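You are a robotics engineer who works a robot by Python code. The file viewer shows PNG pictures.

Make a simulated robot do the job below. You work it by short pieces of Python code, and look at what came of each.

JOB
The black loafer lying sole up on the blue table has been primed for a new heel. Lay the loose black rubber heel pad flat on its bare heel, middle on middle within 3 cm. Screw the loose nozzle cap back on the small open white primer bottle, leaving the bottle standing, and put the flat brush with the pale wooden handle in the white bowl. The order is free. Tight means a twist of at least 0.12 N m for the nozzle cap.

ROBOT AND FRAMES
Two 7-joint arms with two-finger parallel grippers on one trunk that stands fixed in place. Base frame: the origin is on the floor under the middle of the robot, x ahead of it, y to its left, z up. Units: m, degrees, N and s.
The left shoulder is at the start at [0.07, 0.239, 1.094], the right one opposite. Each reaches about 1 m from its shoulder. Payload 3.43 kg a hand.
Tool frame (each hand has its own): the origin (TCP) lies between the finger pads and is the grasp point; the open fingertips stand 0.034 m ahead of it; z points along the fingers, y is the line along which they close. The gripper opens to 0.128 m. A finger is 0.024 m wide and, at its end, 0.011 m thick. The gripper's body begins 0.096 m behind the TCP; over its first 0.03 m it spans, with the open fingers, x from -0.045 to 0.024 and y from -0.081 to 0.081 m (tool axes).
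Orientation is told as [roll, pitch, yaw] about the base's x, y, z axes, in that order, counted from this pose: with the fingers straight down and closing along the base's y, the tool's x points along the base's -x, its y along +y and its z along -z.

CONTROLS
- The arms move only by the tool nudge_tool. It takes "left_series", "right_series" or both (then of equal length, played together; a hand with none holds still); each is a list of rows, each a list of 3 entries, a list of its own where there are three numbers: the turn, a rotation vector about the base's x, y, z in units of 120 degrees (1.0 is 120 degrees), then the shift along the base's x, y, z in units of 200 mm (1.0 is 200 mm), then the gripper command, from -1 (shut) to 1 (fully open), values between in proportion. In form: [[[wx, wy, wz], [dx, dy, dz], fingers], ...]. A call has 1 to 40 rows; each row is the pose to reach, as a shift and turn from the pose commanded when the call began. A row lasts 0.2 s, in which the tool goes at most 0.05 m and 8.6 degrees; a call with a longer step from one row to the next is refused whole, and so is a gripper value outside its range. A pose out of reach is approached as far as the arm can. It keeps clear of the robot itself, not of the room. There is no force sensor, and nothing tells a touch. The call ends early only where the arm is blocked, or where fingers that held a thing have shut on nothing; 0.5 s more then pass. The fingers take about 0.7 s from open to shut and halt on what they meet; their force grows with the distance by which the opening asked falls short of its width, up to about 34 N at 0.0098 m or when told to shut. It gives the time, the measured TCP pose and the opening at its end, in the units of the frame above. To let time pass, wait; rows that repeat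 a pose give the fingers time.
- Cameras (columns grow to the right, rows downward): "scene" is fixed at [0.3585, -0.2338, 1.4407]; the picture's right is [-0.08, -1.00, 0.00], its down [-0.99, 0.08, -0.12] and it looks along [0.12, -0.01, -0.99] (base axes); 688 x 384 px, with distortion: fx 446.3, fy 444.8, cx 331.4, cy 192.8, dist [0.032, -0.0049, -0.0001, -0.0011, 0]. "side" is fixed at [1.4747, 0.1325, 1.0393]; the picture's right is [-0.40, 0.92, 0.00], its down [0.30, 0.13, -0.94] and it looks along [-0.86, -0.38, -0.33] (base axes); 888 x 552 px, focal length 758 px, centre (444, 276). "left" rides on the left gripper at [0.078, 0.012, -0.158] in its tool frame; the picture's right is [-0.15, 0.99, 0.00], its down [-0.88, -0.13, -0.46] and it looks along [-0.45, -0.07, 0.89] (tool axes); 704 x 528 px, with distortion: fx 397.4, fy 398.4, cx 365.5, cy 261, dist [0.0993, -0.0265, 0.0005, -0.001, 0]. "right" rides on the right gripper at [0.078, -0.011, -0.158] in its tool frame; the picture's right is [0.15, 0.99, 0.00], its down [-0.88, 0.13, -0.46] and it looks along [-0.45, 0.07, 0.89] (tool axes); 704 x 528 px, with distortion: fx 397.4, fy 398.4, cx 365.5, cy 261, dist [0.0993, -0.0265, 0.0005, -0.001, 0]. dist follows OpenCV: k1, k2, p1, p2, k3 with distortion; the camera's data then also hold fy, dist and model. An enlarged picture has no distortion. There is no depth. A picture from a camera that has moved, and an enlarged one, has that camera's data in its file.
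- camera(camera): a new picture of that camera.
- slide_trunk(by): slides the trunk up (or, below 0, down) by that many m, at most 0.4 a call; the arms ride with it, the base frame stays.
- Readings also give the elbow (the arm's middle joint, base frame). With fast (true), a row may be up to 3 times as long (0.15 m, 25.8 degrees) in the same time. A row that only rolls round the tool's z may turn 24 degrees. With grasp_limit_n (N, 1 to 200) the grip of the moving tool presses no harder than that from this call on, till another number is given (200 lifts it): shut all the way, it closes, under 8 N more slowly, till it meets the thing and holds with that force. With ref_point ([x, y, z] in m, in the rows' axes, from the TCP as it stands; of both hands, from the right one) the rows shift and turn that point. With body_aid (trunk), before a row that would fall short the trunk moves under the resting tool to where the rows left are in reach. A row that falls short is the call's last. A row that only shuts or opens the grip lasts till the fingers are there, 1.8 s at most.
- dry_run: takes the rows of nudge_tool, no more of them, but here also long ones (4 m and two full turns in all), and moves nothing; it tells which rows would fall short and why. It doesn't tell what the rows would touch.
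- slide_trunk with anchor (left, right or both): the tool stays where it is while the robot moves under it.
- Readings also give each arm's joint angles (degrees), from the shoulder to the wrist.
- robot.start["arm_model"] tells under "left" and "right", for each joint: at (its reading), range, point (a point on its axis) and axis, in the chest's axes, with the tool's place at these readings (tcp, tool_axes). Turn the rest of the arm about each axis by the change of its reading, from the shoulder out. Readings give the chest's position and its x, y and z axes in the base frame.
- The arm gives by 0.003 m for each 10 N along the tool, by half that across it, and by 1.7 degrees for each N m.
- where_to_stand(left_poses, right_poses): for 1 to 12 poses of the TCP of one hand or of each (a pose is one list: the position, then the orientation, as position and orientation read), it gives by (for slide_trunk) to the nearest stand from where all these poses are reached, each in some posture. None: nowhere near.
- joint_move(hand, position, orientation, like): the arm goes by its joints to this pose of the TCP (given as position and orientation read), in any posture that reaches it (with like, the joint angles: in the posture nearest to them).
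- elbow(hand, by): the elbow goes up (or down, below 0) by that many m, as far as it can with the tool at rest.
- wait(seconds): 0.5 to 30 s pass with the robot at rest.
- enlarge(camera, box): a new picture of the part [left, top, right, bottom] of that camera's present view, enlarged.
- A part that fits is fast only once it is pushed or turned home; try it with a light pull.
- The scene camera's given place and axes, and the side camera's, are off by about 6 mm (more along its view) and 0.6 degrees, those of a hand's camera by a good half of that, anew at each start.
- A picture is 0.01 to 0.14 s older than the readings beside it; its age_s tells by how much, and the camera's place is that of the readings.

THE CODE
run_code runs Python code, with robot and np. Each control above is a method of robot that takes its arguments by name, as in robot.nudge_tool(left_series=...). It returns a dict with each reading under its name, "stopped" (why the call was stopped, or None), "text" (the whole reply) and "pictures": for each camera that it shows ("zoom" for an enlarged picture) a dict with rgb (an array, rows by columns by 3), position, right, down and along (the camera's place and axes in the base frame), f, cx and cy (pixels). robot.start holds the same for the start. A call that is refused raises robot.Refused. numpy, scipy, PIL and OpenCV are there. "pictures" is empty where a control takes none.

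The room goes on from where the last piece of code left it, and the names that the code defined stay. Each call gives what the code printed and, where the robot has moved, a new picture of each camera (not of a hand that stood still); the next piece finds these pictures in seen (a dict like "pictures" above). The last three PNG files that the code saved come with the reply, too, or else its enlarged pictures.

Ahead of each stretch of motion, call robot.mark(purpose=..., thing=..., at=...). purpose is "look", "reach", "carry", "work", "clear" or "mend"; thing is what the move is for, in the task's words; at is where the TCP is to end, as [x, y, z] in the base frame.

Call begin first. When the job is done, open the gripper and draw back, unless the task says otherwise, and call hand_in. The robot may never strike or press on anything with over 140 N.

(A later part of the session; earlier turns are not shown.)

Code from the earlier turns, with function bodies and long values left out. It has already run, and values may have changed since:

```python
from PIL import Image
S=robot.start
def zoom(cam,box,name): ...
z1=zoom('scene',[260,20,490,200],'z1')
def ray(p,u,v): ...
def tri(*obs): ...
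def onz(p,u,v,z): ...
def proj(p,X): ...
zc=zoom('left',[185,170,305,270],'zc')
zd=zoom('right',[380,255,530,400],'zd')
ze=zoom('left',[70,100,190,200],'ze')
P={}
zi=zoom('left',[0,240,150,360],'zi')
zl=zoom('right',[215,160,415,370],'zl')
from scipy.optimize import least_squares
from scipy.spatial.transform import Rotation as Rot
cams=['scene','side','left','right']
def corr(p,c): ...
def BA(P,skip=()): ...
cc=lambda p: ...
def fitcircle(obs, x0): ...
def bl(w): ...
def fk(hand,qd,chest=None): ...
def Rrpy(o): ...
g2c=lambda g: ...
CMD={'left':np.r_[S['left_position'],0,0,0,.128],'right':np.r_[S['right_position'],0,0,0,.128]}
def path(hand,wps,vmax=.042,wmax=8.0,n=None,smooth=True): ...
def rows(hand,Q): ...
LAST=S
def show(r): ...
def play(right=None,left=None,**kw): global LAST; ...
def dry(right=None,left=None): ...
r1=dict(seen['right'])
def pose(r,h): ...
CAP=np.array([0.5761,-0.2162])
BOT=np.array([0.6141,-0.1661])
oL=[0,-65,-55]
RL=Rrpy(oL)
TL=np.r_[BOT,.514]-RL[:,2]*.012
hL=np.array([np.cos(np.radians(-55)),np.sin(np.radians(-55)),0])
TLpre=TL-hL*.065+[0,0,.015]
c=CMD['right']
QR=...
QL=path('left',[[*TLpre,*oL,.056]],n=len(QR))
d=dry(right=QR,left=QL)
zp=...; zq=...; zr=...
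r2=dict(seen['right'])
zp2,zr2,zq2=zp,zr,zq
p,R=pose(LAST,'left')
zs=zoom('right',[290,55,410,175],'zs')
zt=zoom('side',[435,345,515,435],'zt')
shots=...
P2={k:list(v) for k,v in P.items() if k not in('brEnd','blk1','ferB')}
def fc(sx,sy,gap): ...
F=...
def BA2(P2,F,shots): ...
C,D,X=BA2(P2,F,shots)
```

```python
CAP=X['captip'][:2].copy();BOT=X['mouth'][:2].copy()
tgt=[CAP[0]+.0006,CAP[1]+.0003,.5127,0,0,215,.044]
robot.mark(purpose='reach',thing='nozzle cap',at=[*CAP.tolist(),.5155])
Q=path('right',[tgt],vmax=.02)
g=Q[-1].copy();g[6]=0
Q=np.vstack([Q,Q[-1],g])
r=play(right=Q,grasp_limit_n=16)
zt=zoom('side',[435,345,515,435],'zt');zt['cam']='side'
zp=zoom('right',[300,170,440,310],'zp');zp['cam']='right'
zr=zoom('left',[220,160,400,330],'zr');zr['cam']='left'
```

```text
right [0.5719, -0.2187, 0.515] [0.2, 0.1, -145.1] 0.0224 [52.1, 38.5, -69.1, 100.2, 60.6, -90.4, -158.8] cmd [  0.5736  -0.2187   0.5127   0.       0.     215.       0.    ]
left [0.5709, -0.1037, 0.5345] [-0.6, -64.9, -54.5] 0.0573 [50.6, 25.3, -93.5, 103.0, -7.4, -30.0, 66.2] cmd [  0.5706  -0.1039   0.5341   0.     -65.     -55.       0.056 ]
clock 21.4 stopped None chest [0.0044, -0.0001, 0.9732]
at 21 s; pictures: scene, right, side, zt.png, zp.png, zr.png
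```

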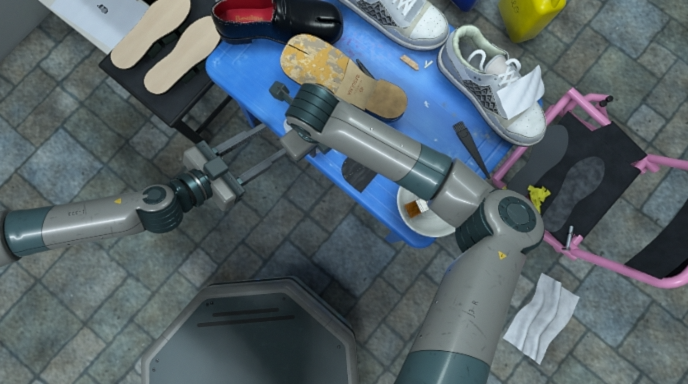

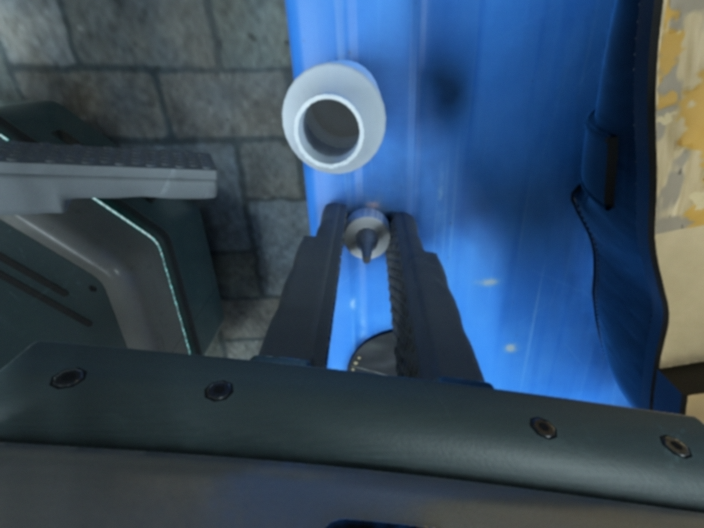

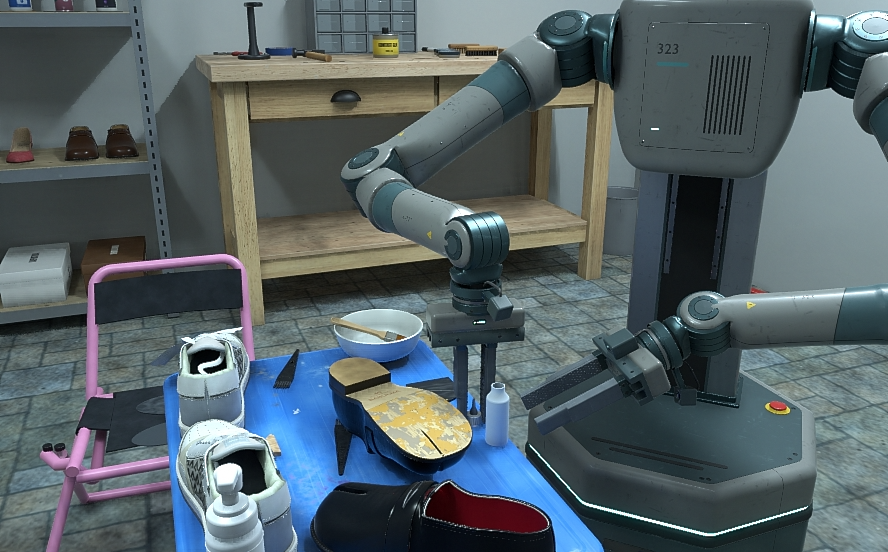

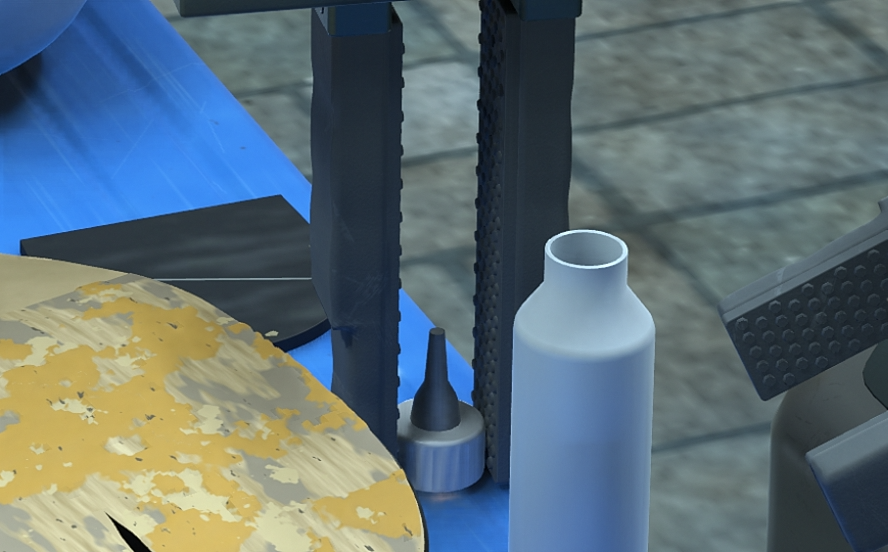

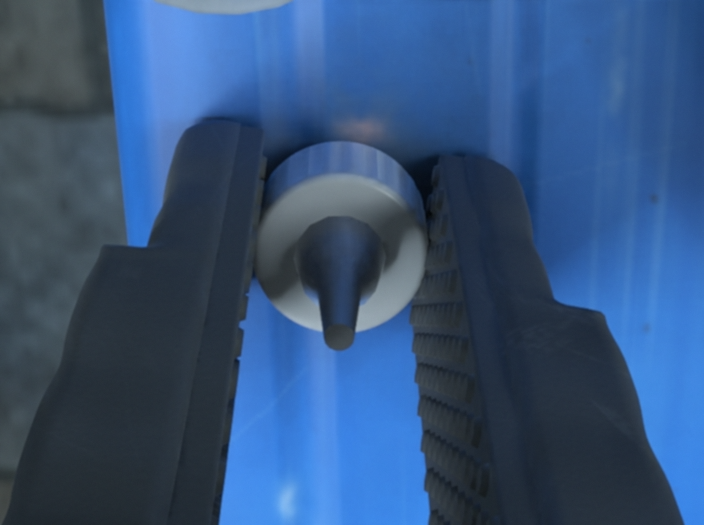

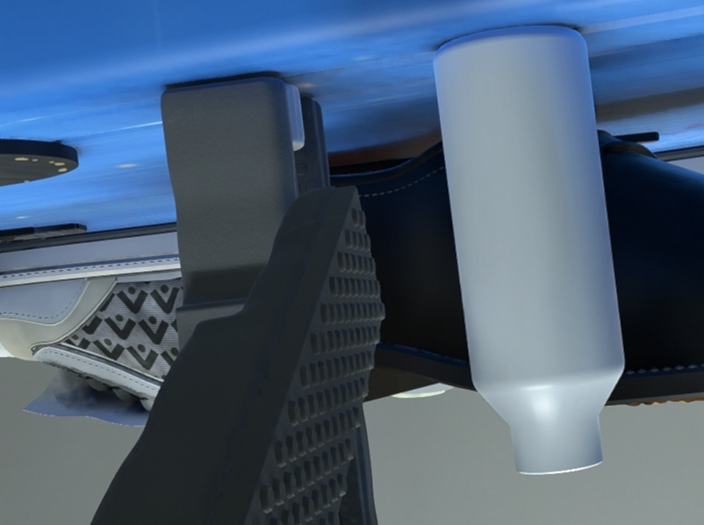

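```python
p,R=pose(LAST,'right')
tip,e=tri((cc(zp),339,338),(cc(zt),437,331));print(tip,e,R.T@(tip-p))
top,e=tri((cc(zp),342,253),(cc(zt),435,420));print(top,e,R.T@(top-p))
print(proj(cc(dict(seen['right'],cam='right')),X['mouth']))
for sx in (-1,1):
    w=p+R@[sx*.012,-.0112-.011,.034];print(proj(cc(zr),w))
zcap0=zp
```

```text
[ 0.5721 -0.2184  0.5163] [0.0003, 0.0003] [ 0.0003 -0.0001 -0.0013]
[ 0.5731 -0.2181  0.4934] [0.0003, 0.0003] [0.0013 0.0001 0.0216]
[328.5581 132.3532]
[150.5894  88.5736]
[266.9527  73.0215]
at 21 s; pictures: none, as the robot has not moved
```

```python
TL=np.r_[BOT,.515]-RL[:,2]*.012-[.0002,0,.0004]
c=CMD['right']
over=np.r_[BOT+[.0006,-.0003],.611]
QR=path('right',[[c[0]+.001,c[1]+.001,.575,0,0,215,0],[c[0]+.012,c[1]+.016,.615,0,0,217,0],[over[0]-.006,over[1]-.008,.62,0,0,220,0],[*over,0,0,220,0]],vmax=.028)
QL=path('left',[[*TL,*oL,.052]],n=len(QR))
print(QR)
d=dry(right=QR,left=QL)
if 'every row' in d['text']:
    robot.mark(purpose='carry',thing='nozzle cap onto the primer bottle, left hand to steady the bottle',at=[*BOT.tolist(),.598])
    r=play(right=QR,left=QL)
    zt=zoom('side',[455,345,545,455],'zt');zt['cam']='side'
    zp=zoom('right',[300,140,440,280],'zp');zp['cam']='right'
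    zr=zoom('left',[280,150,480,390],'zr');zr['cam']='left'
```

```text
[[  0.5736  -0.2186   0.5239   0.       0.     215.       0.    ]
 [  0.5739  -0.2184   0.5462   0.       0.     215.       0.    ]
 [  0.5745  -0.2178   0.571    0.       0.     215.       0.    ]
 [  0.5774  -0.2138   0.5952   0.       0.     215.493    0.    ]
 [  0.5857  -0.2025   0.6151   0.       0.     217.0178   0.    ]
 [  0.6006  -0.1832   0.6196   0.       0.     219.6428   0.    ]
 [  0.609   -0.1721   0.6159   0.       0.     220.       0.    ]
 [  0.6113  -0.1691   0.611    0.       0.     220.       0.    ]]
every row is in reach
right [0.6108, -0.17, 0.6115] [0.1, 0.0, -140.1] 0.0224 [64.2, 32.8, -70.8, 98.3, 69.0, -97.2, -159.4] cmd [  0.6113  -0.1691   0.611    0.       0.     220.       0.    ]
left [0.603, -0.1587, 0.5201] [-0.6, -64.9, -54.4] 0.0544 [52.0, 16.8, -93.9, 91.7, -6.2, -27.2, 67.0] cmd [  0.6042  -0.1599   0.5197   0.     -65.     -55.       0.052 ]
clock 23.4 stopped None chest [0.0049, -0.0011, 0.9736]
at 23 s; pictures: scene, right, left, side, zt.png, zp.png, zr.png
```

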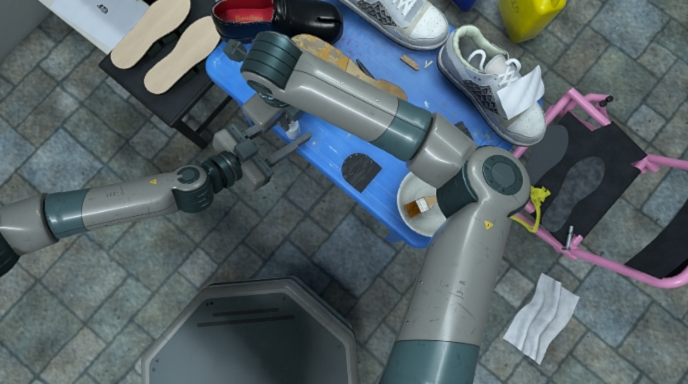

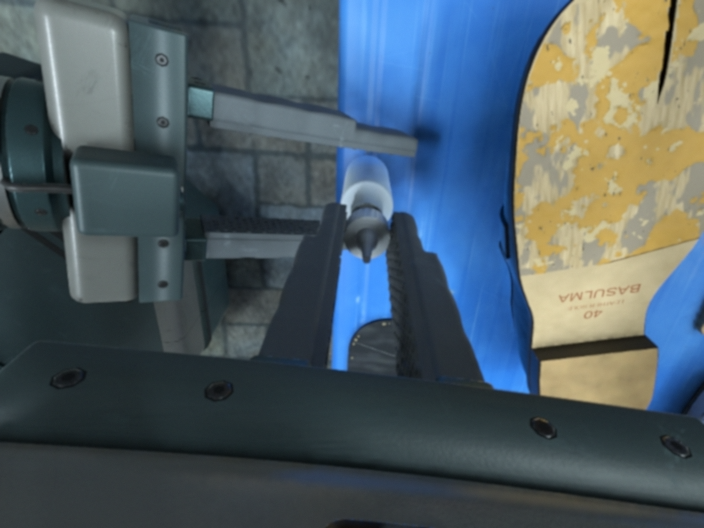

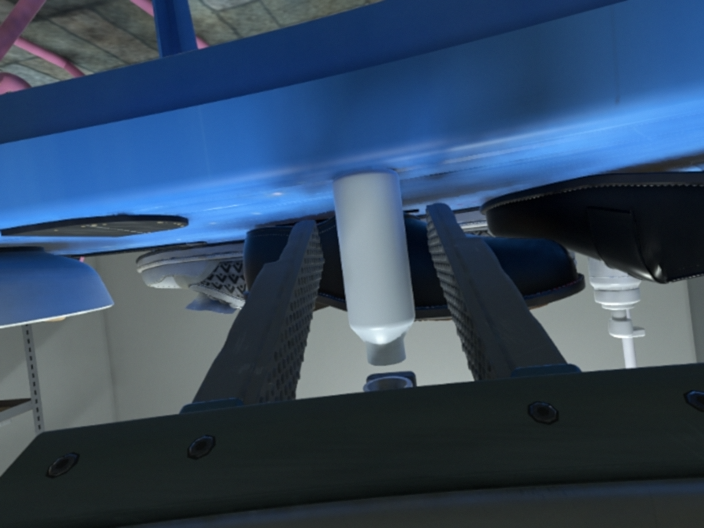

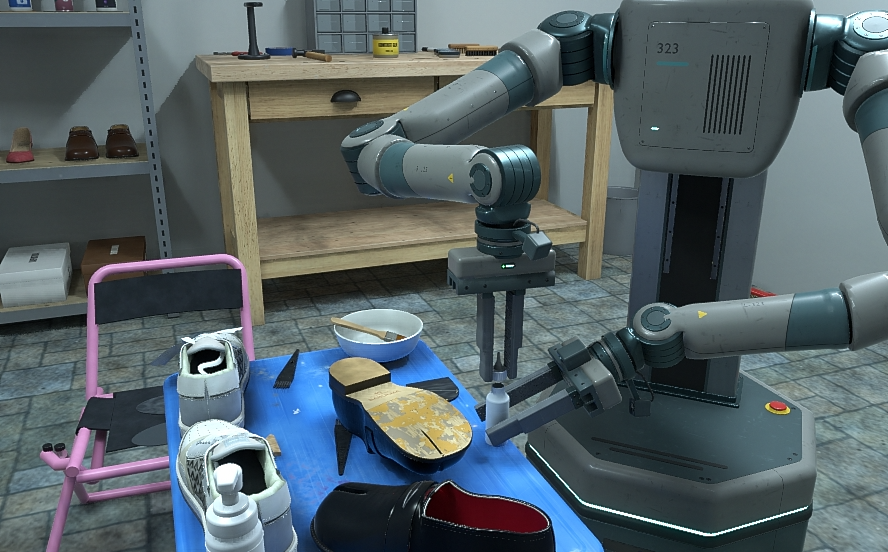

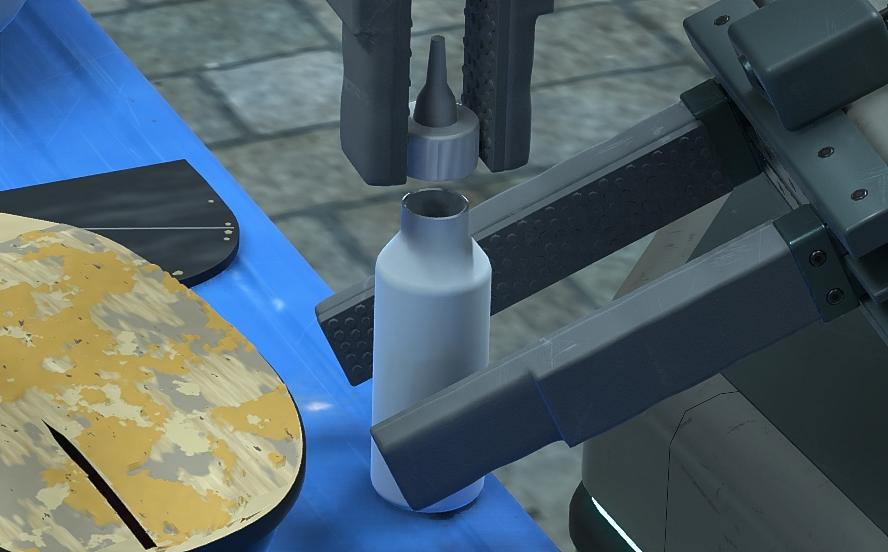

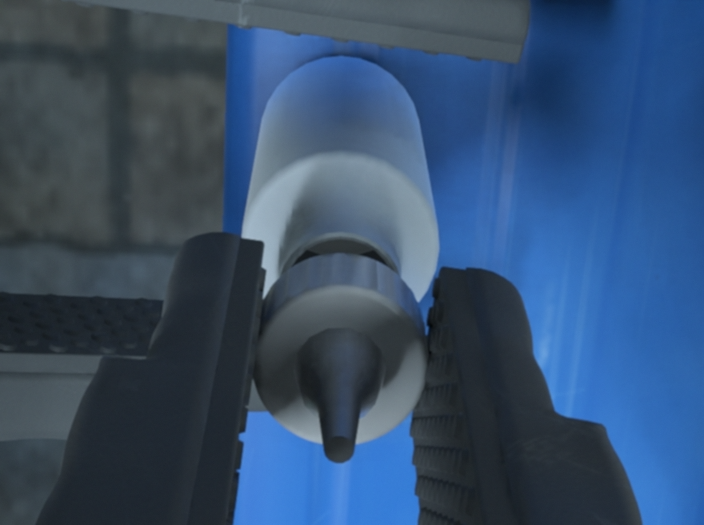

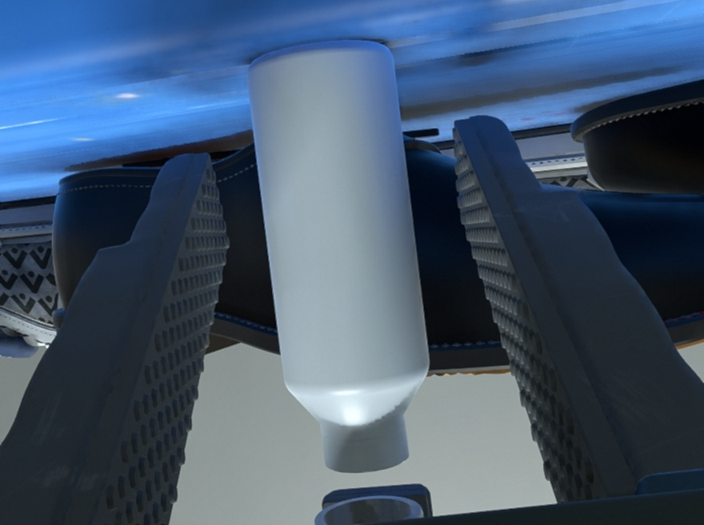

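```python
robot.mark(purpose='reach',thing='primer bottle, to hold it still',at=CMD['left'][:3].tolist())
g1=CMD['left'].copy();g1[6]=.036
g=CMD['left'].copy();g[6]=0
r=play(left=np.array([g]),grasp_limit_n=25)
zt=zoom('side',[455,345,545,435],'zt');zt['cam']='side'
zp=zoom('right',[300,140,440,280],'zp');zp['cam']='right'
zr=zoom('left',[330,300,440,400],'zr');zr['cam']='left'
```

```text
right [0.611, -0.1696, 0.6115] [0.1, 0.0, -140.1] 0.0224 [64.2, 32.8, -70.8, 98.3, 68.9, -97.2, -159.4] cmd [  0.6113  -0.1691   0.611    0.       0.     220.       0.    ]
left [0.6032, -0.1586, 0.52] [-0.3, -65.0, -54.7] 0.0301 [52.0, 16.8, -93.9, 91.7, -6.2, -27.3, 66.9] cmd [  0.6042  -0.1599   0.5197   0.     -65.     -55.       0.    ]
clock 24.8 stopped None chest [0.0048, -0.001, 0.9736]
at 25 s; pictures: scene, left, side, zt.png, zp.png, zr.png
```

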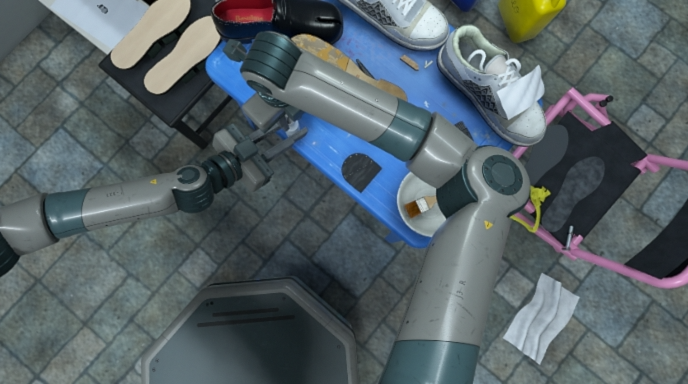

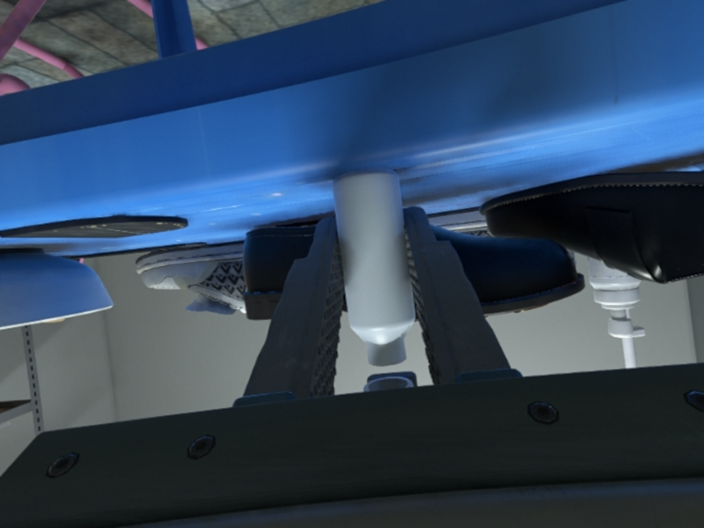

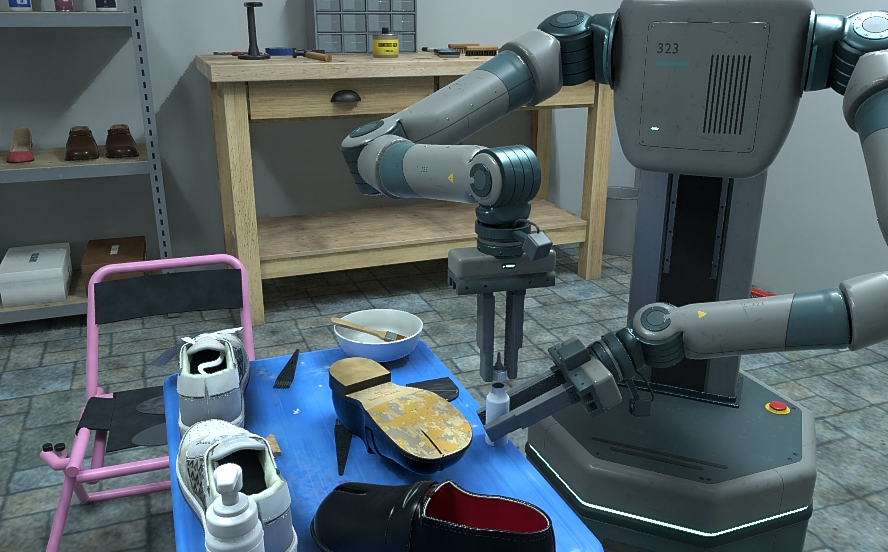

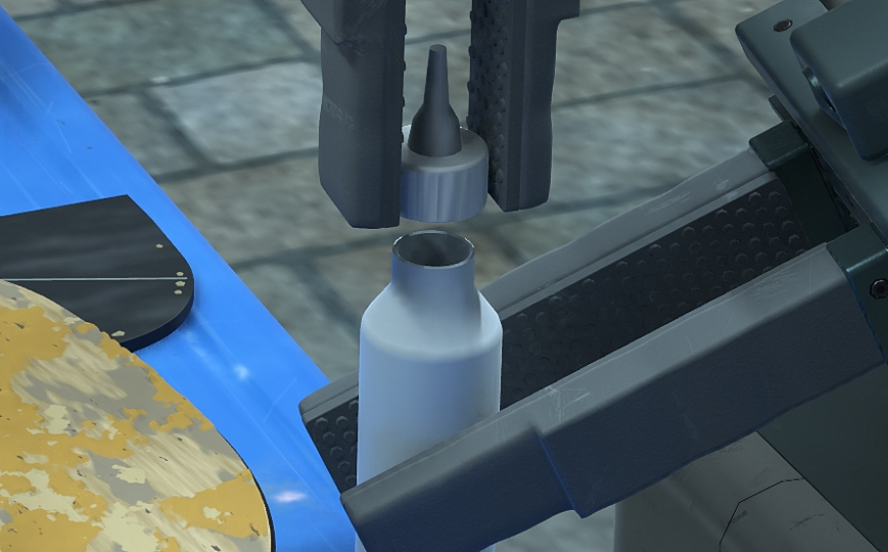

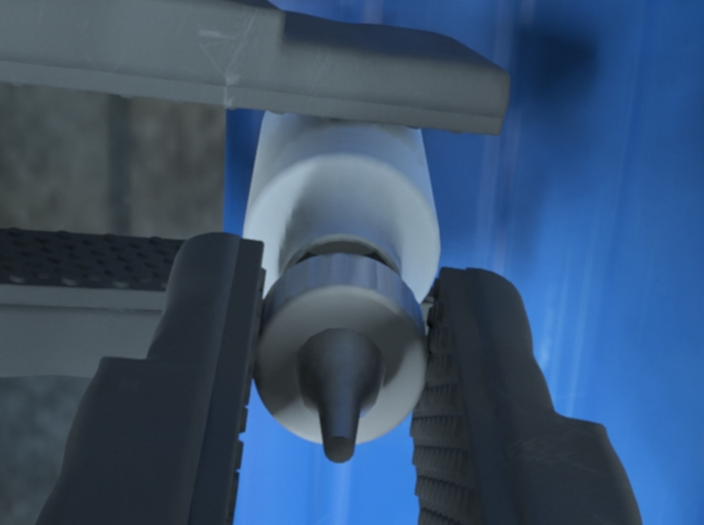

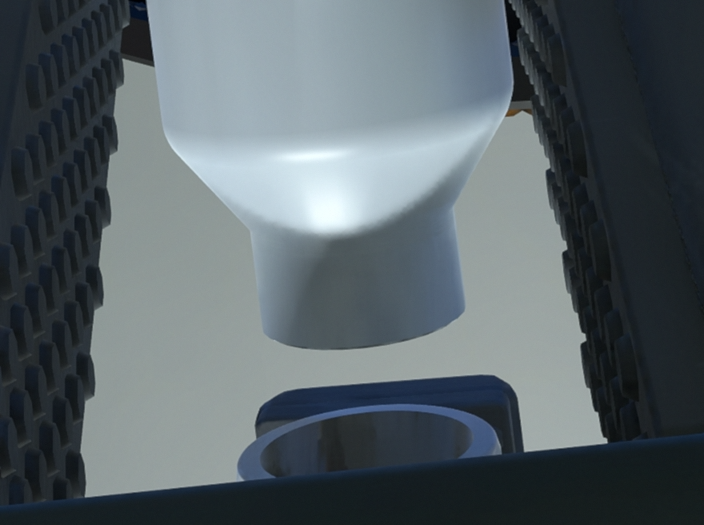

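```python
m,e=tri((cc(zt),433.5,249.5),(cc(zr),364,318));print('mouth',m,e)
cb,e=tri((cc(zt),435.5,199),(cc(zr),370,455));print('cap bottom',cb,e)
ct,e=tri((cc(zt),437.5,47),(cc(zp),339,450));print('cap tip',ct,e)
print(cb-m)
print(fitcircle([(zr,[(238,468),(502,443),(366,405.5),(290,422),(440,406)]),(zt,[(436,222),(486,200),(410,219),(465,218)])],[*cb,.0115]))
print(fitcircle([(zr,[(263,330),(465,306),(368,347),(300,347),(430,333)]),(zt,[(392.5,249),(475,250),(434,230),(433,269)])],[*m,.009]))
print('inner r',(471-261)/(502-238)*.0115, 'neck bottom',tri((cc(zr),352,218),(cc(zt),433,290)))
```

```text
mouth [ 0.6121 -0.1682  0.5674] [0.0002, 0.0002]
cap bottom [ 0.6112 -0.1684  0.5793] [0.0004, 0.0004]
cap tip [ 0.6098 -0.1697  0.6142] [0.0001, 0.0001]
[-0.0009 -0.0002  0.0119]
(array([ 0.6115, -0.1693,  0.5793,  0.0118]), np.float64(0.00016501567172250674))
(array([ 0.6122, -0.168 ,  0.5674,  0.0091]), np.float64(0.0003271821026823267))
inner r 0.009147727272727273 neck bottom (array([ 0.6122, -0.1679,  0.5581]), [0.0006, 0.0006])
at 25 s; pictures: none, as the robot has not moved
```

```python
c=CMD['right'].copy()
robot.mark(purpose='carry',thing='nozzle cap onto the primer bottle',at=[.6118,-.1688,.593])
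Q=np.array([c+[.0009,.0005,dz,0,0,0,0] for dz in (-.003,-.007,-.011,-.0145,-.0175,-.0195,-.0195)])
r=play(right=Q)
def looks():
    global zt,zp,zr
    zt=zoom('side',[455,345,545,435],'zt');zt['cam']='side'
    zp=zoom('right',[300,150,440,290],'zp');zp['cam']='right'
    zr=zoom('left',[330,300,440,400],'zr');zr['cam']='left'
looks()
```

```text
right [0.61, -0.1691, 0.5945] [0.0, -0.1, -140.1] 0.0224 [63.0, 32.4, -71.4, 96.9, 67.8, -95.7, -160.3] cmd [  0.6122  -0.1686   0.5915   0.       0.     220.       0.    ]
left [0.6031, -0.1586, 0.52] [-0.4, -64.8, -54.5] 0.0301 [52.0, 16.7, -93.9, 91.7, -6.1, -27.2, 66.9] cmd [  0.6042  -0.1599   0.5197   0.     -65.     -55.       0.    ]
clock 26.3 stopped None chest [0.0045, -0.0009, 0.9737]
at 26 s; pictures: scene, right, side, zt.png, zp.png, zr.png
```

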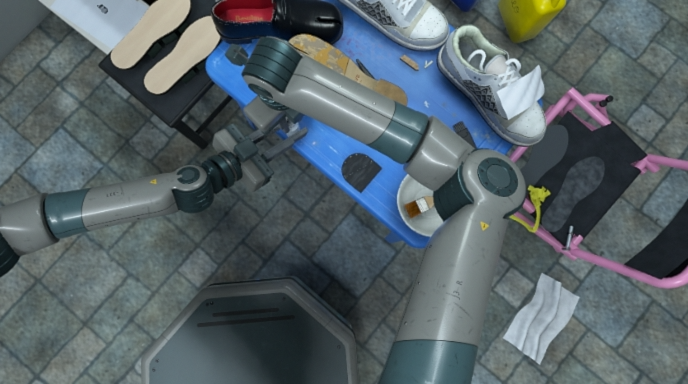

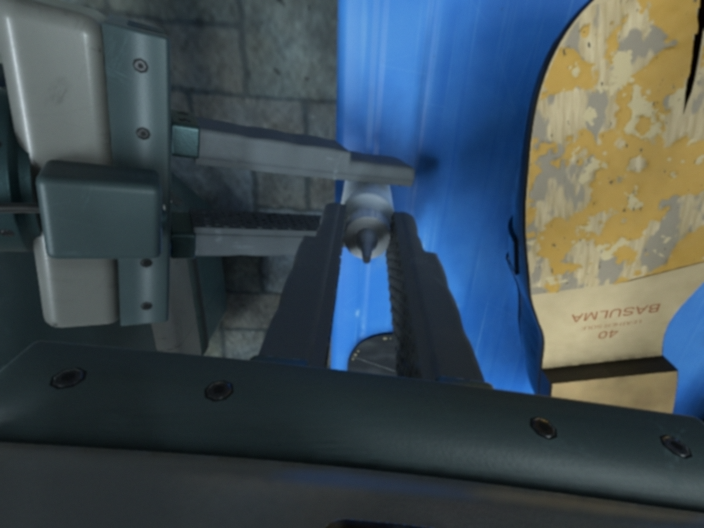

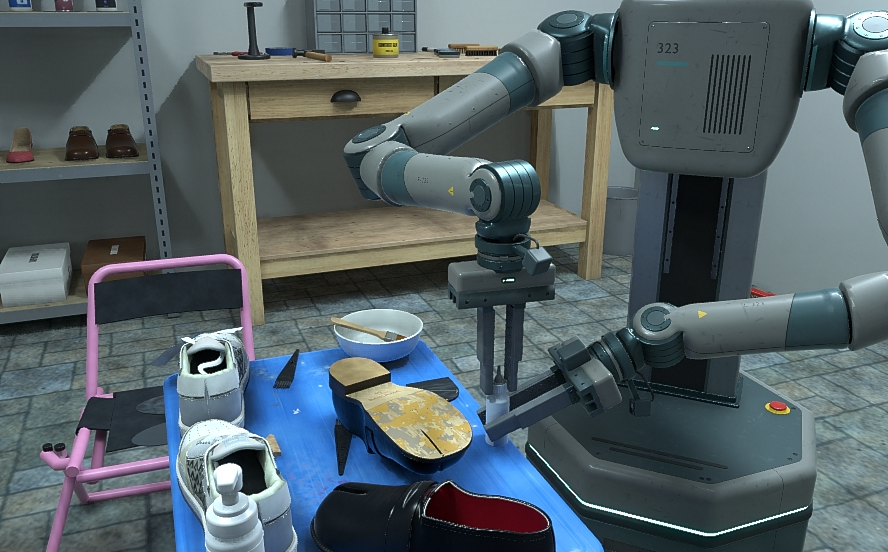

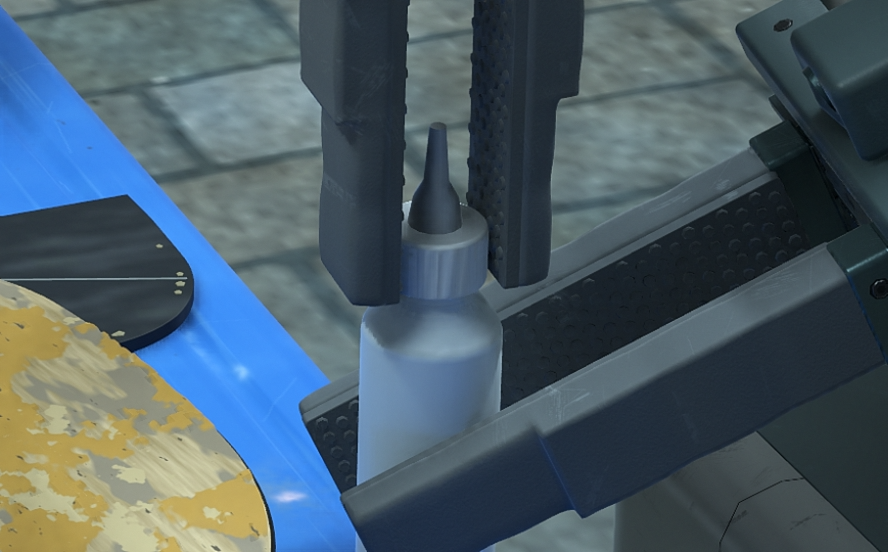

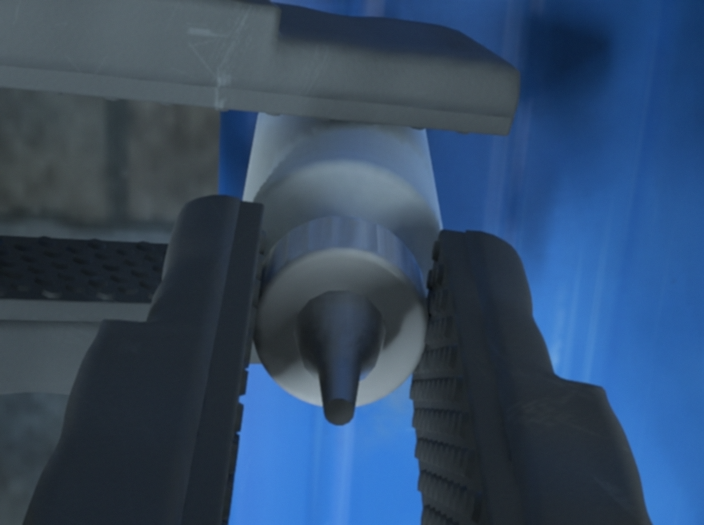

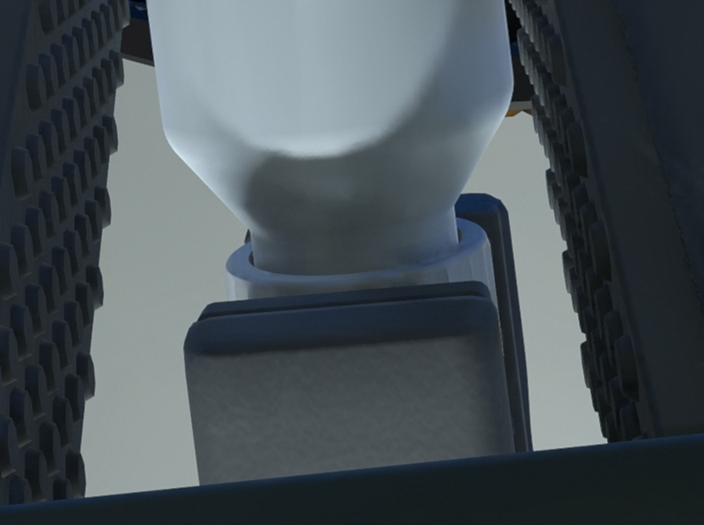

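```python
robot.mark(purpose='work',thing='screw the nozzle cap tight on the primer bottle',at=[.6118,-.1688,.591])
c=CMD['right'].copy()
ang=[4,12,30,50,70,90,110,130,150,168,180]
Q=np.array([c+[0,0,-min(.0015,.0008*(i+1))-.002*a/360,0,0,-a,0] for i,a in enumerate(ang)])
d=dry(right=Q)
try:
    r=play(right=Q)
except robot.Refused as e:
    print('refused',e)
    Q=np.array([c+[0,0,-min(.0022,.0011*(i+1)),0,0,-a,0] for i,a in enumerate(ang)])
    r=play(right=Q)
zr_a,zp_a,zt_a=zr,zp,zt
looks()
```

```text
every row is in reach
right [0.6109, -0.1685, 0.593] [-0.1, 0.5, 40.2] 0.0224 [56.1, 29.4, -60.5, 96.4, 61.4, -103.3, 15.7] cmd [ 0.6122 -0.1686  0.589   0.      0.     40.      0.    ]
left [0.6033, -0.1582, 0.52] [-1.2, -64.9, -53.9] 0.0301 [52.0, 16.8, -93.8, 91.7, -6.0, -27.0, 67.0] cmd [  0.6042  -0.1599   0.5197   0.     -65.     -55.       0.    ]
clock 29.0 stopped None chest [0.0044, -0.0009, 0.9733]
at 29 s; pictures: scene, right, side, zt.png, zp.png, zr.png
```

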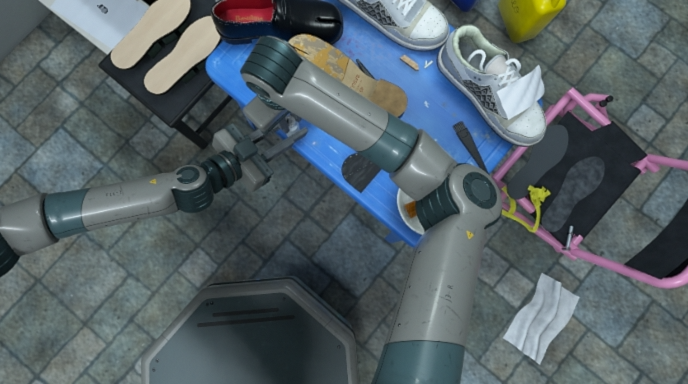

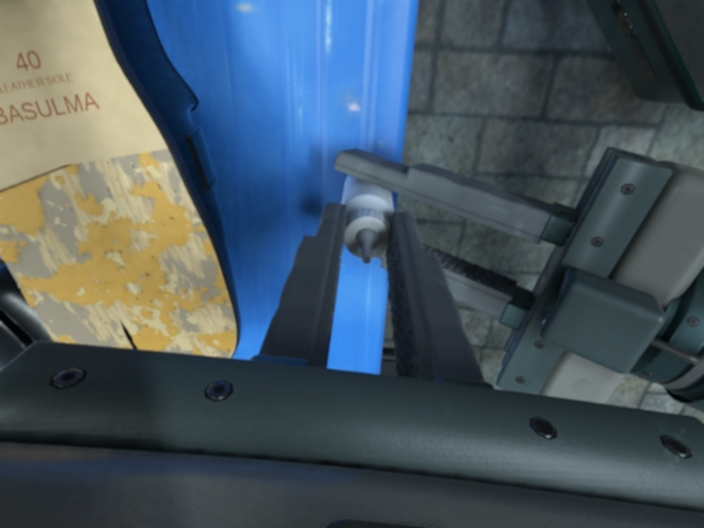

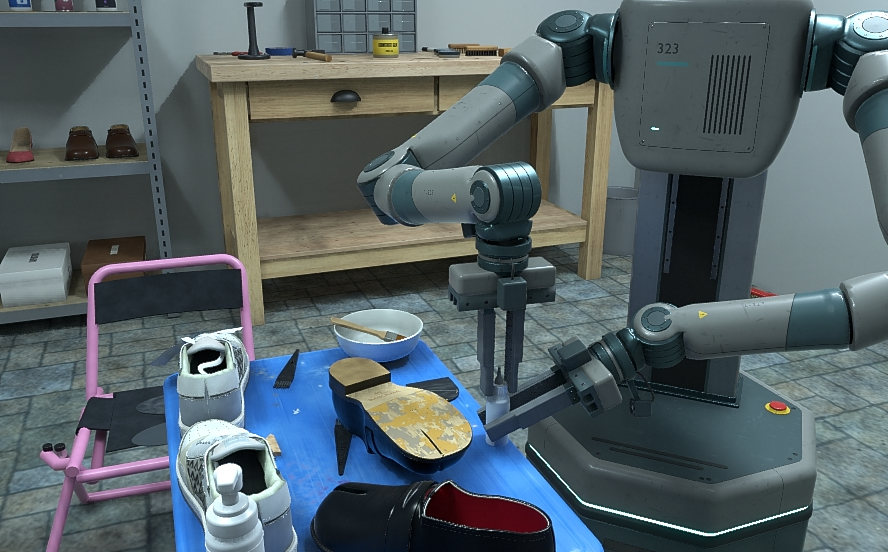

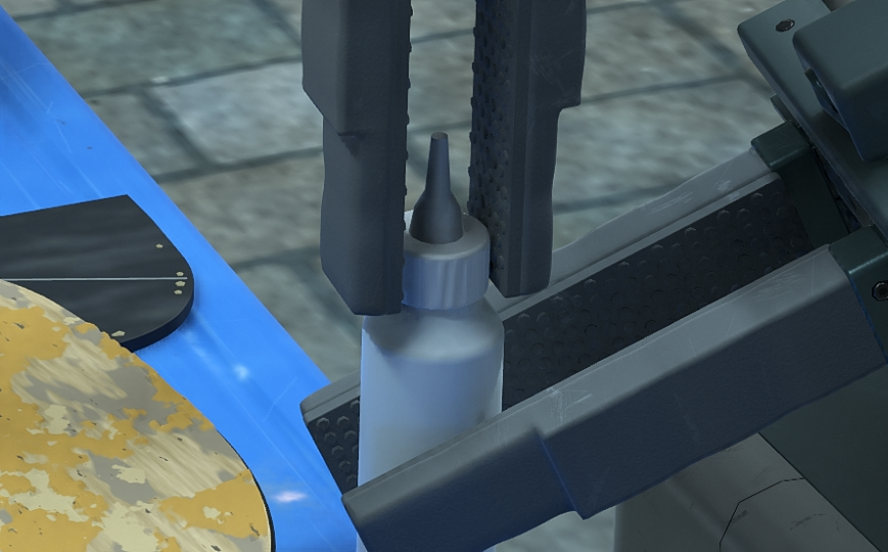

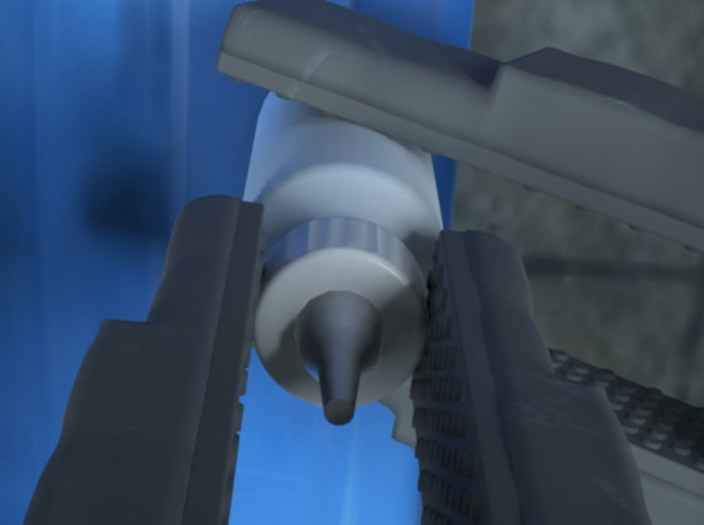

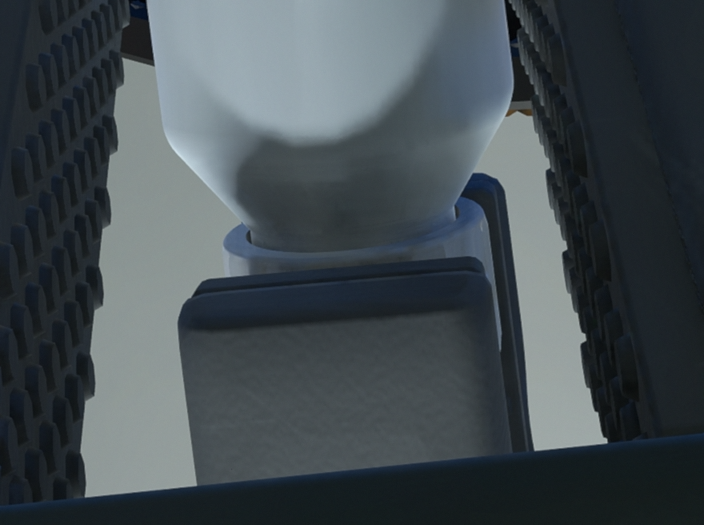

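```python
def capzoom():
    p=robot.enlarge(camera='right',box=[328,195,408,275])['pictures']['zoom'];p['cam']='right';return p
CZ=[capzoom()]
c=CMD['right'].copy()
ang=[8,24,44,64,84,102,116,125]
Q=np.array([c+[0,0,-.0028*a/360,0,0,-a,0] for i,a in enumerate(ang)])
d=dry(right=Q)
if 'every row' in d['text']:
    r=play(right=Q)
    zr_b,zp_b,zt_b=zr,zp,zt
    CZ.append(capzoom())
    looks()
    Image.fromarray(np.hstack([np.clip(z['rgb'][40:460,160:540].astype(float)*1.5,0,255).astype(np.uint8) for z in CZ])).save('cz.png')
```

```text
every row is in reach
right [0.6113, -0.1693, 0.5913] [-0.3, -0.1, -84.2] 0.0225 [55.8, 29.6, -60.4, 96.5, 61.3, -103.0, 140.0] cmd [  0.6122  -0.1686   0.588    0.       0.     -85.       0.    ]
left [0.6033, -0.159, 0.5198] [-0.9, -64.8, -54.5] 0.0301 [52.4, 16.9, -94.1, 91.6, -5.7, -26.6, 66.9] cmd [  0.6042  -0.1599   0.5197   0.     -65.     -55.       0.    ]
clock 31.3 stopped None chest [0.0033, -0.0019, 0.9736]
at 31 s; pictures: scene, right, side, zp.png, zr.png, cz.png
```

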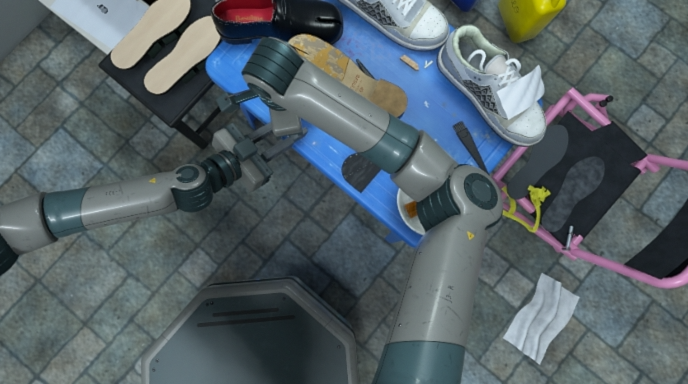

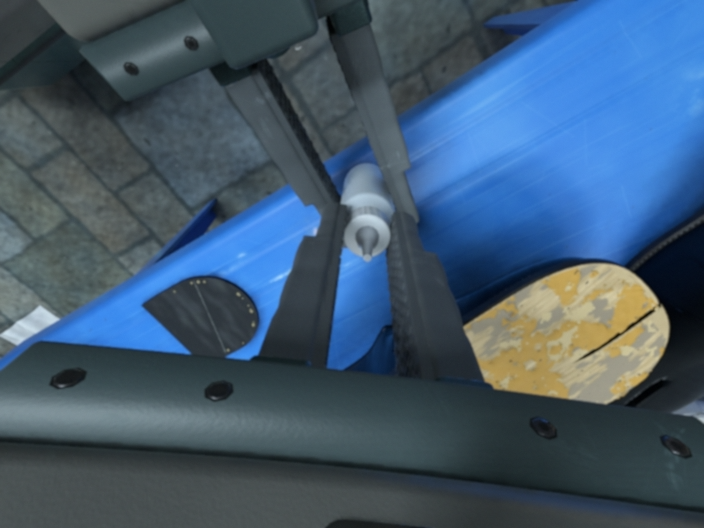

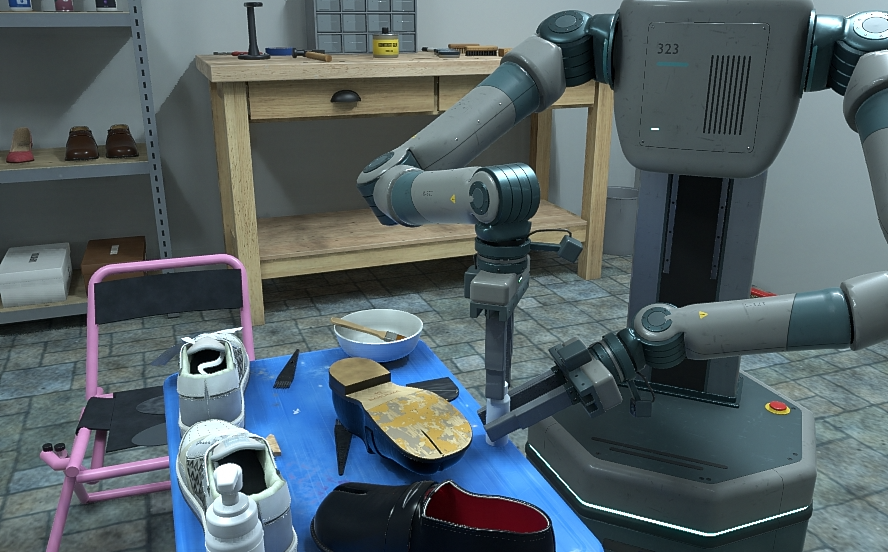

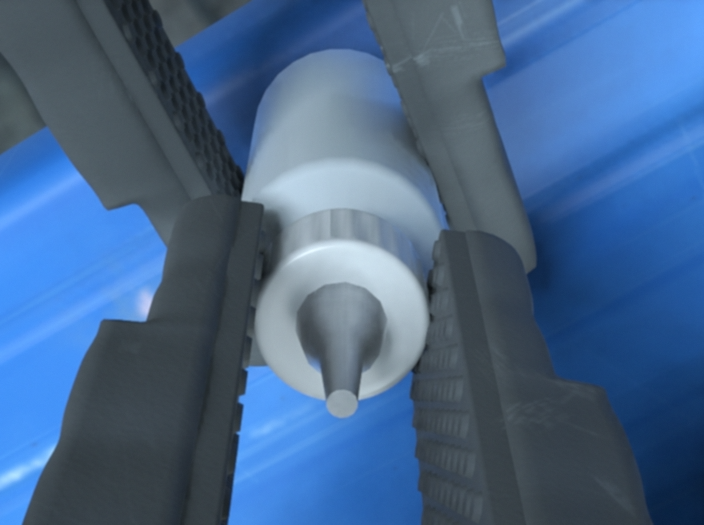

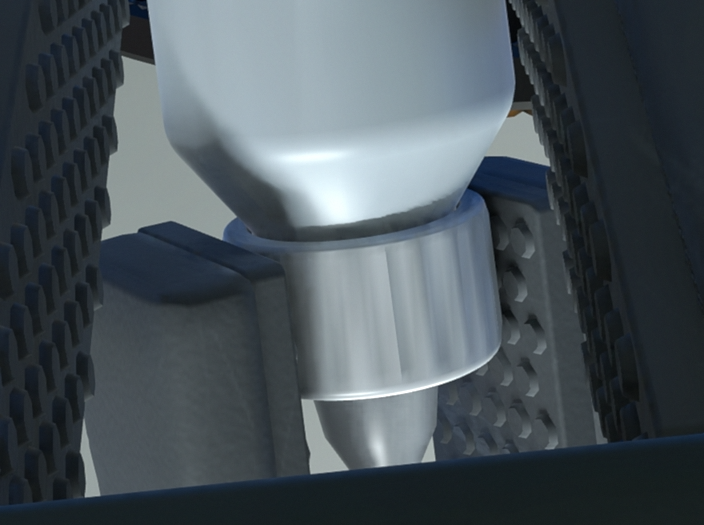

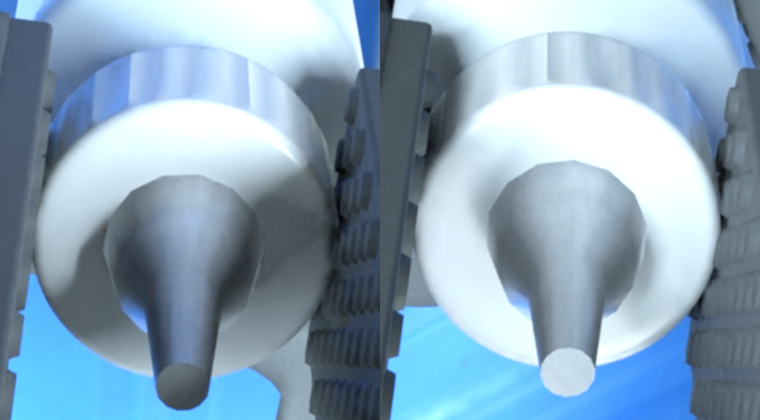

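```python
c=CMD['right'].copy()
Q=np.array([c+[0,0,0,0,0,-a,0] for a in (4,10,15,18)])
r=play(right=Q)
zr_c,zp_c,zt_c=zr,zp,zt
CZ.append(capzoom())
looks()
Image.fromarray(np.hstack([z['rgb'][140:480,190:560] for z in (zr_c,zr)])).resize((1110,510)).save('lz.png')
Image.fromarray(np.hstack([np.clip(z['rgb'][40:460,160:540].astype(float)*1.2,0,255).astype(np.uint8) for z in CZ[1:]])).save('cz.png')
```

```text
right [0.6108, -0.1695, 0.5911] [0.0, 0.0, -102.3] 0.0225 [53.7, 28.7, -57.0, 96.8, 59.2, -105.0, 156.9] cmd [   0.6122   -0.1686    0.588     0.        0.     -103.        0.    ]
left [0.6035, -0.1591, 0.5198] [-0.7, -64.8, -54.9] 0.0301 [52.5, 16.9, -94.2, 91.6, -5.6, -26.6, 66.8] cmd [  0.6042  -0.1599   0.5197   0.     -65.     -55.       0.    ]
clock 32.5 stopped None chest [0.0035, -0.0019, 0.9736]
at 33 s; pictures: scene, right, side, zr.png, lz.png, cz.png
```

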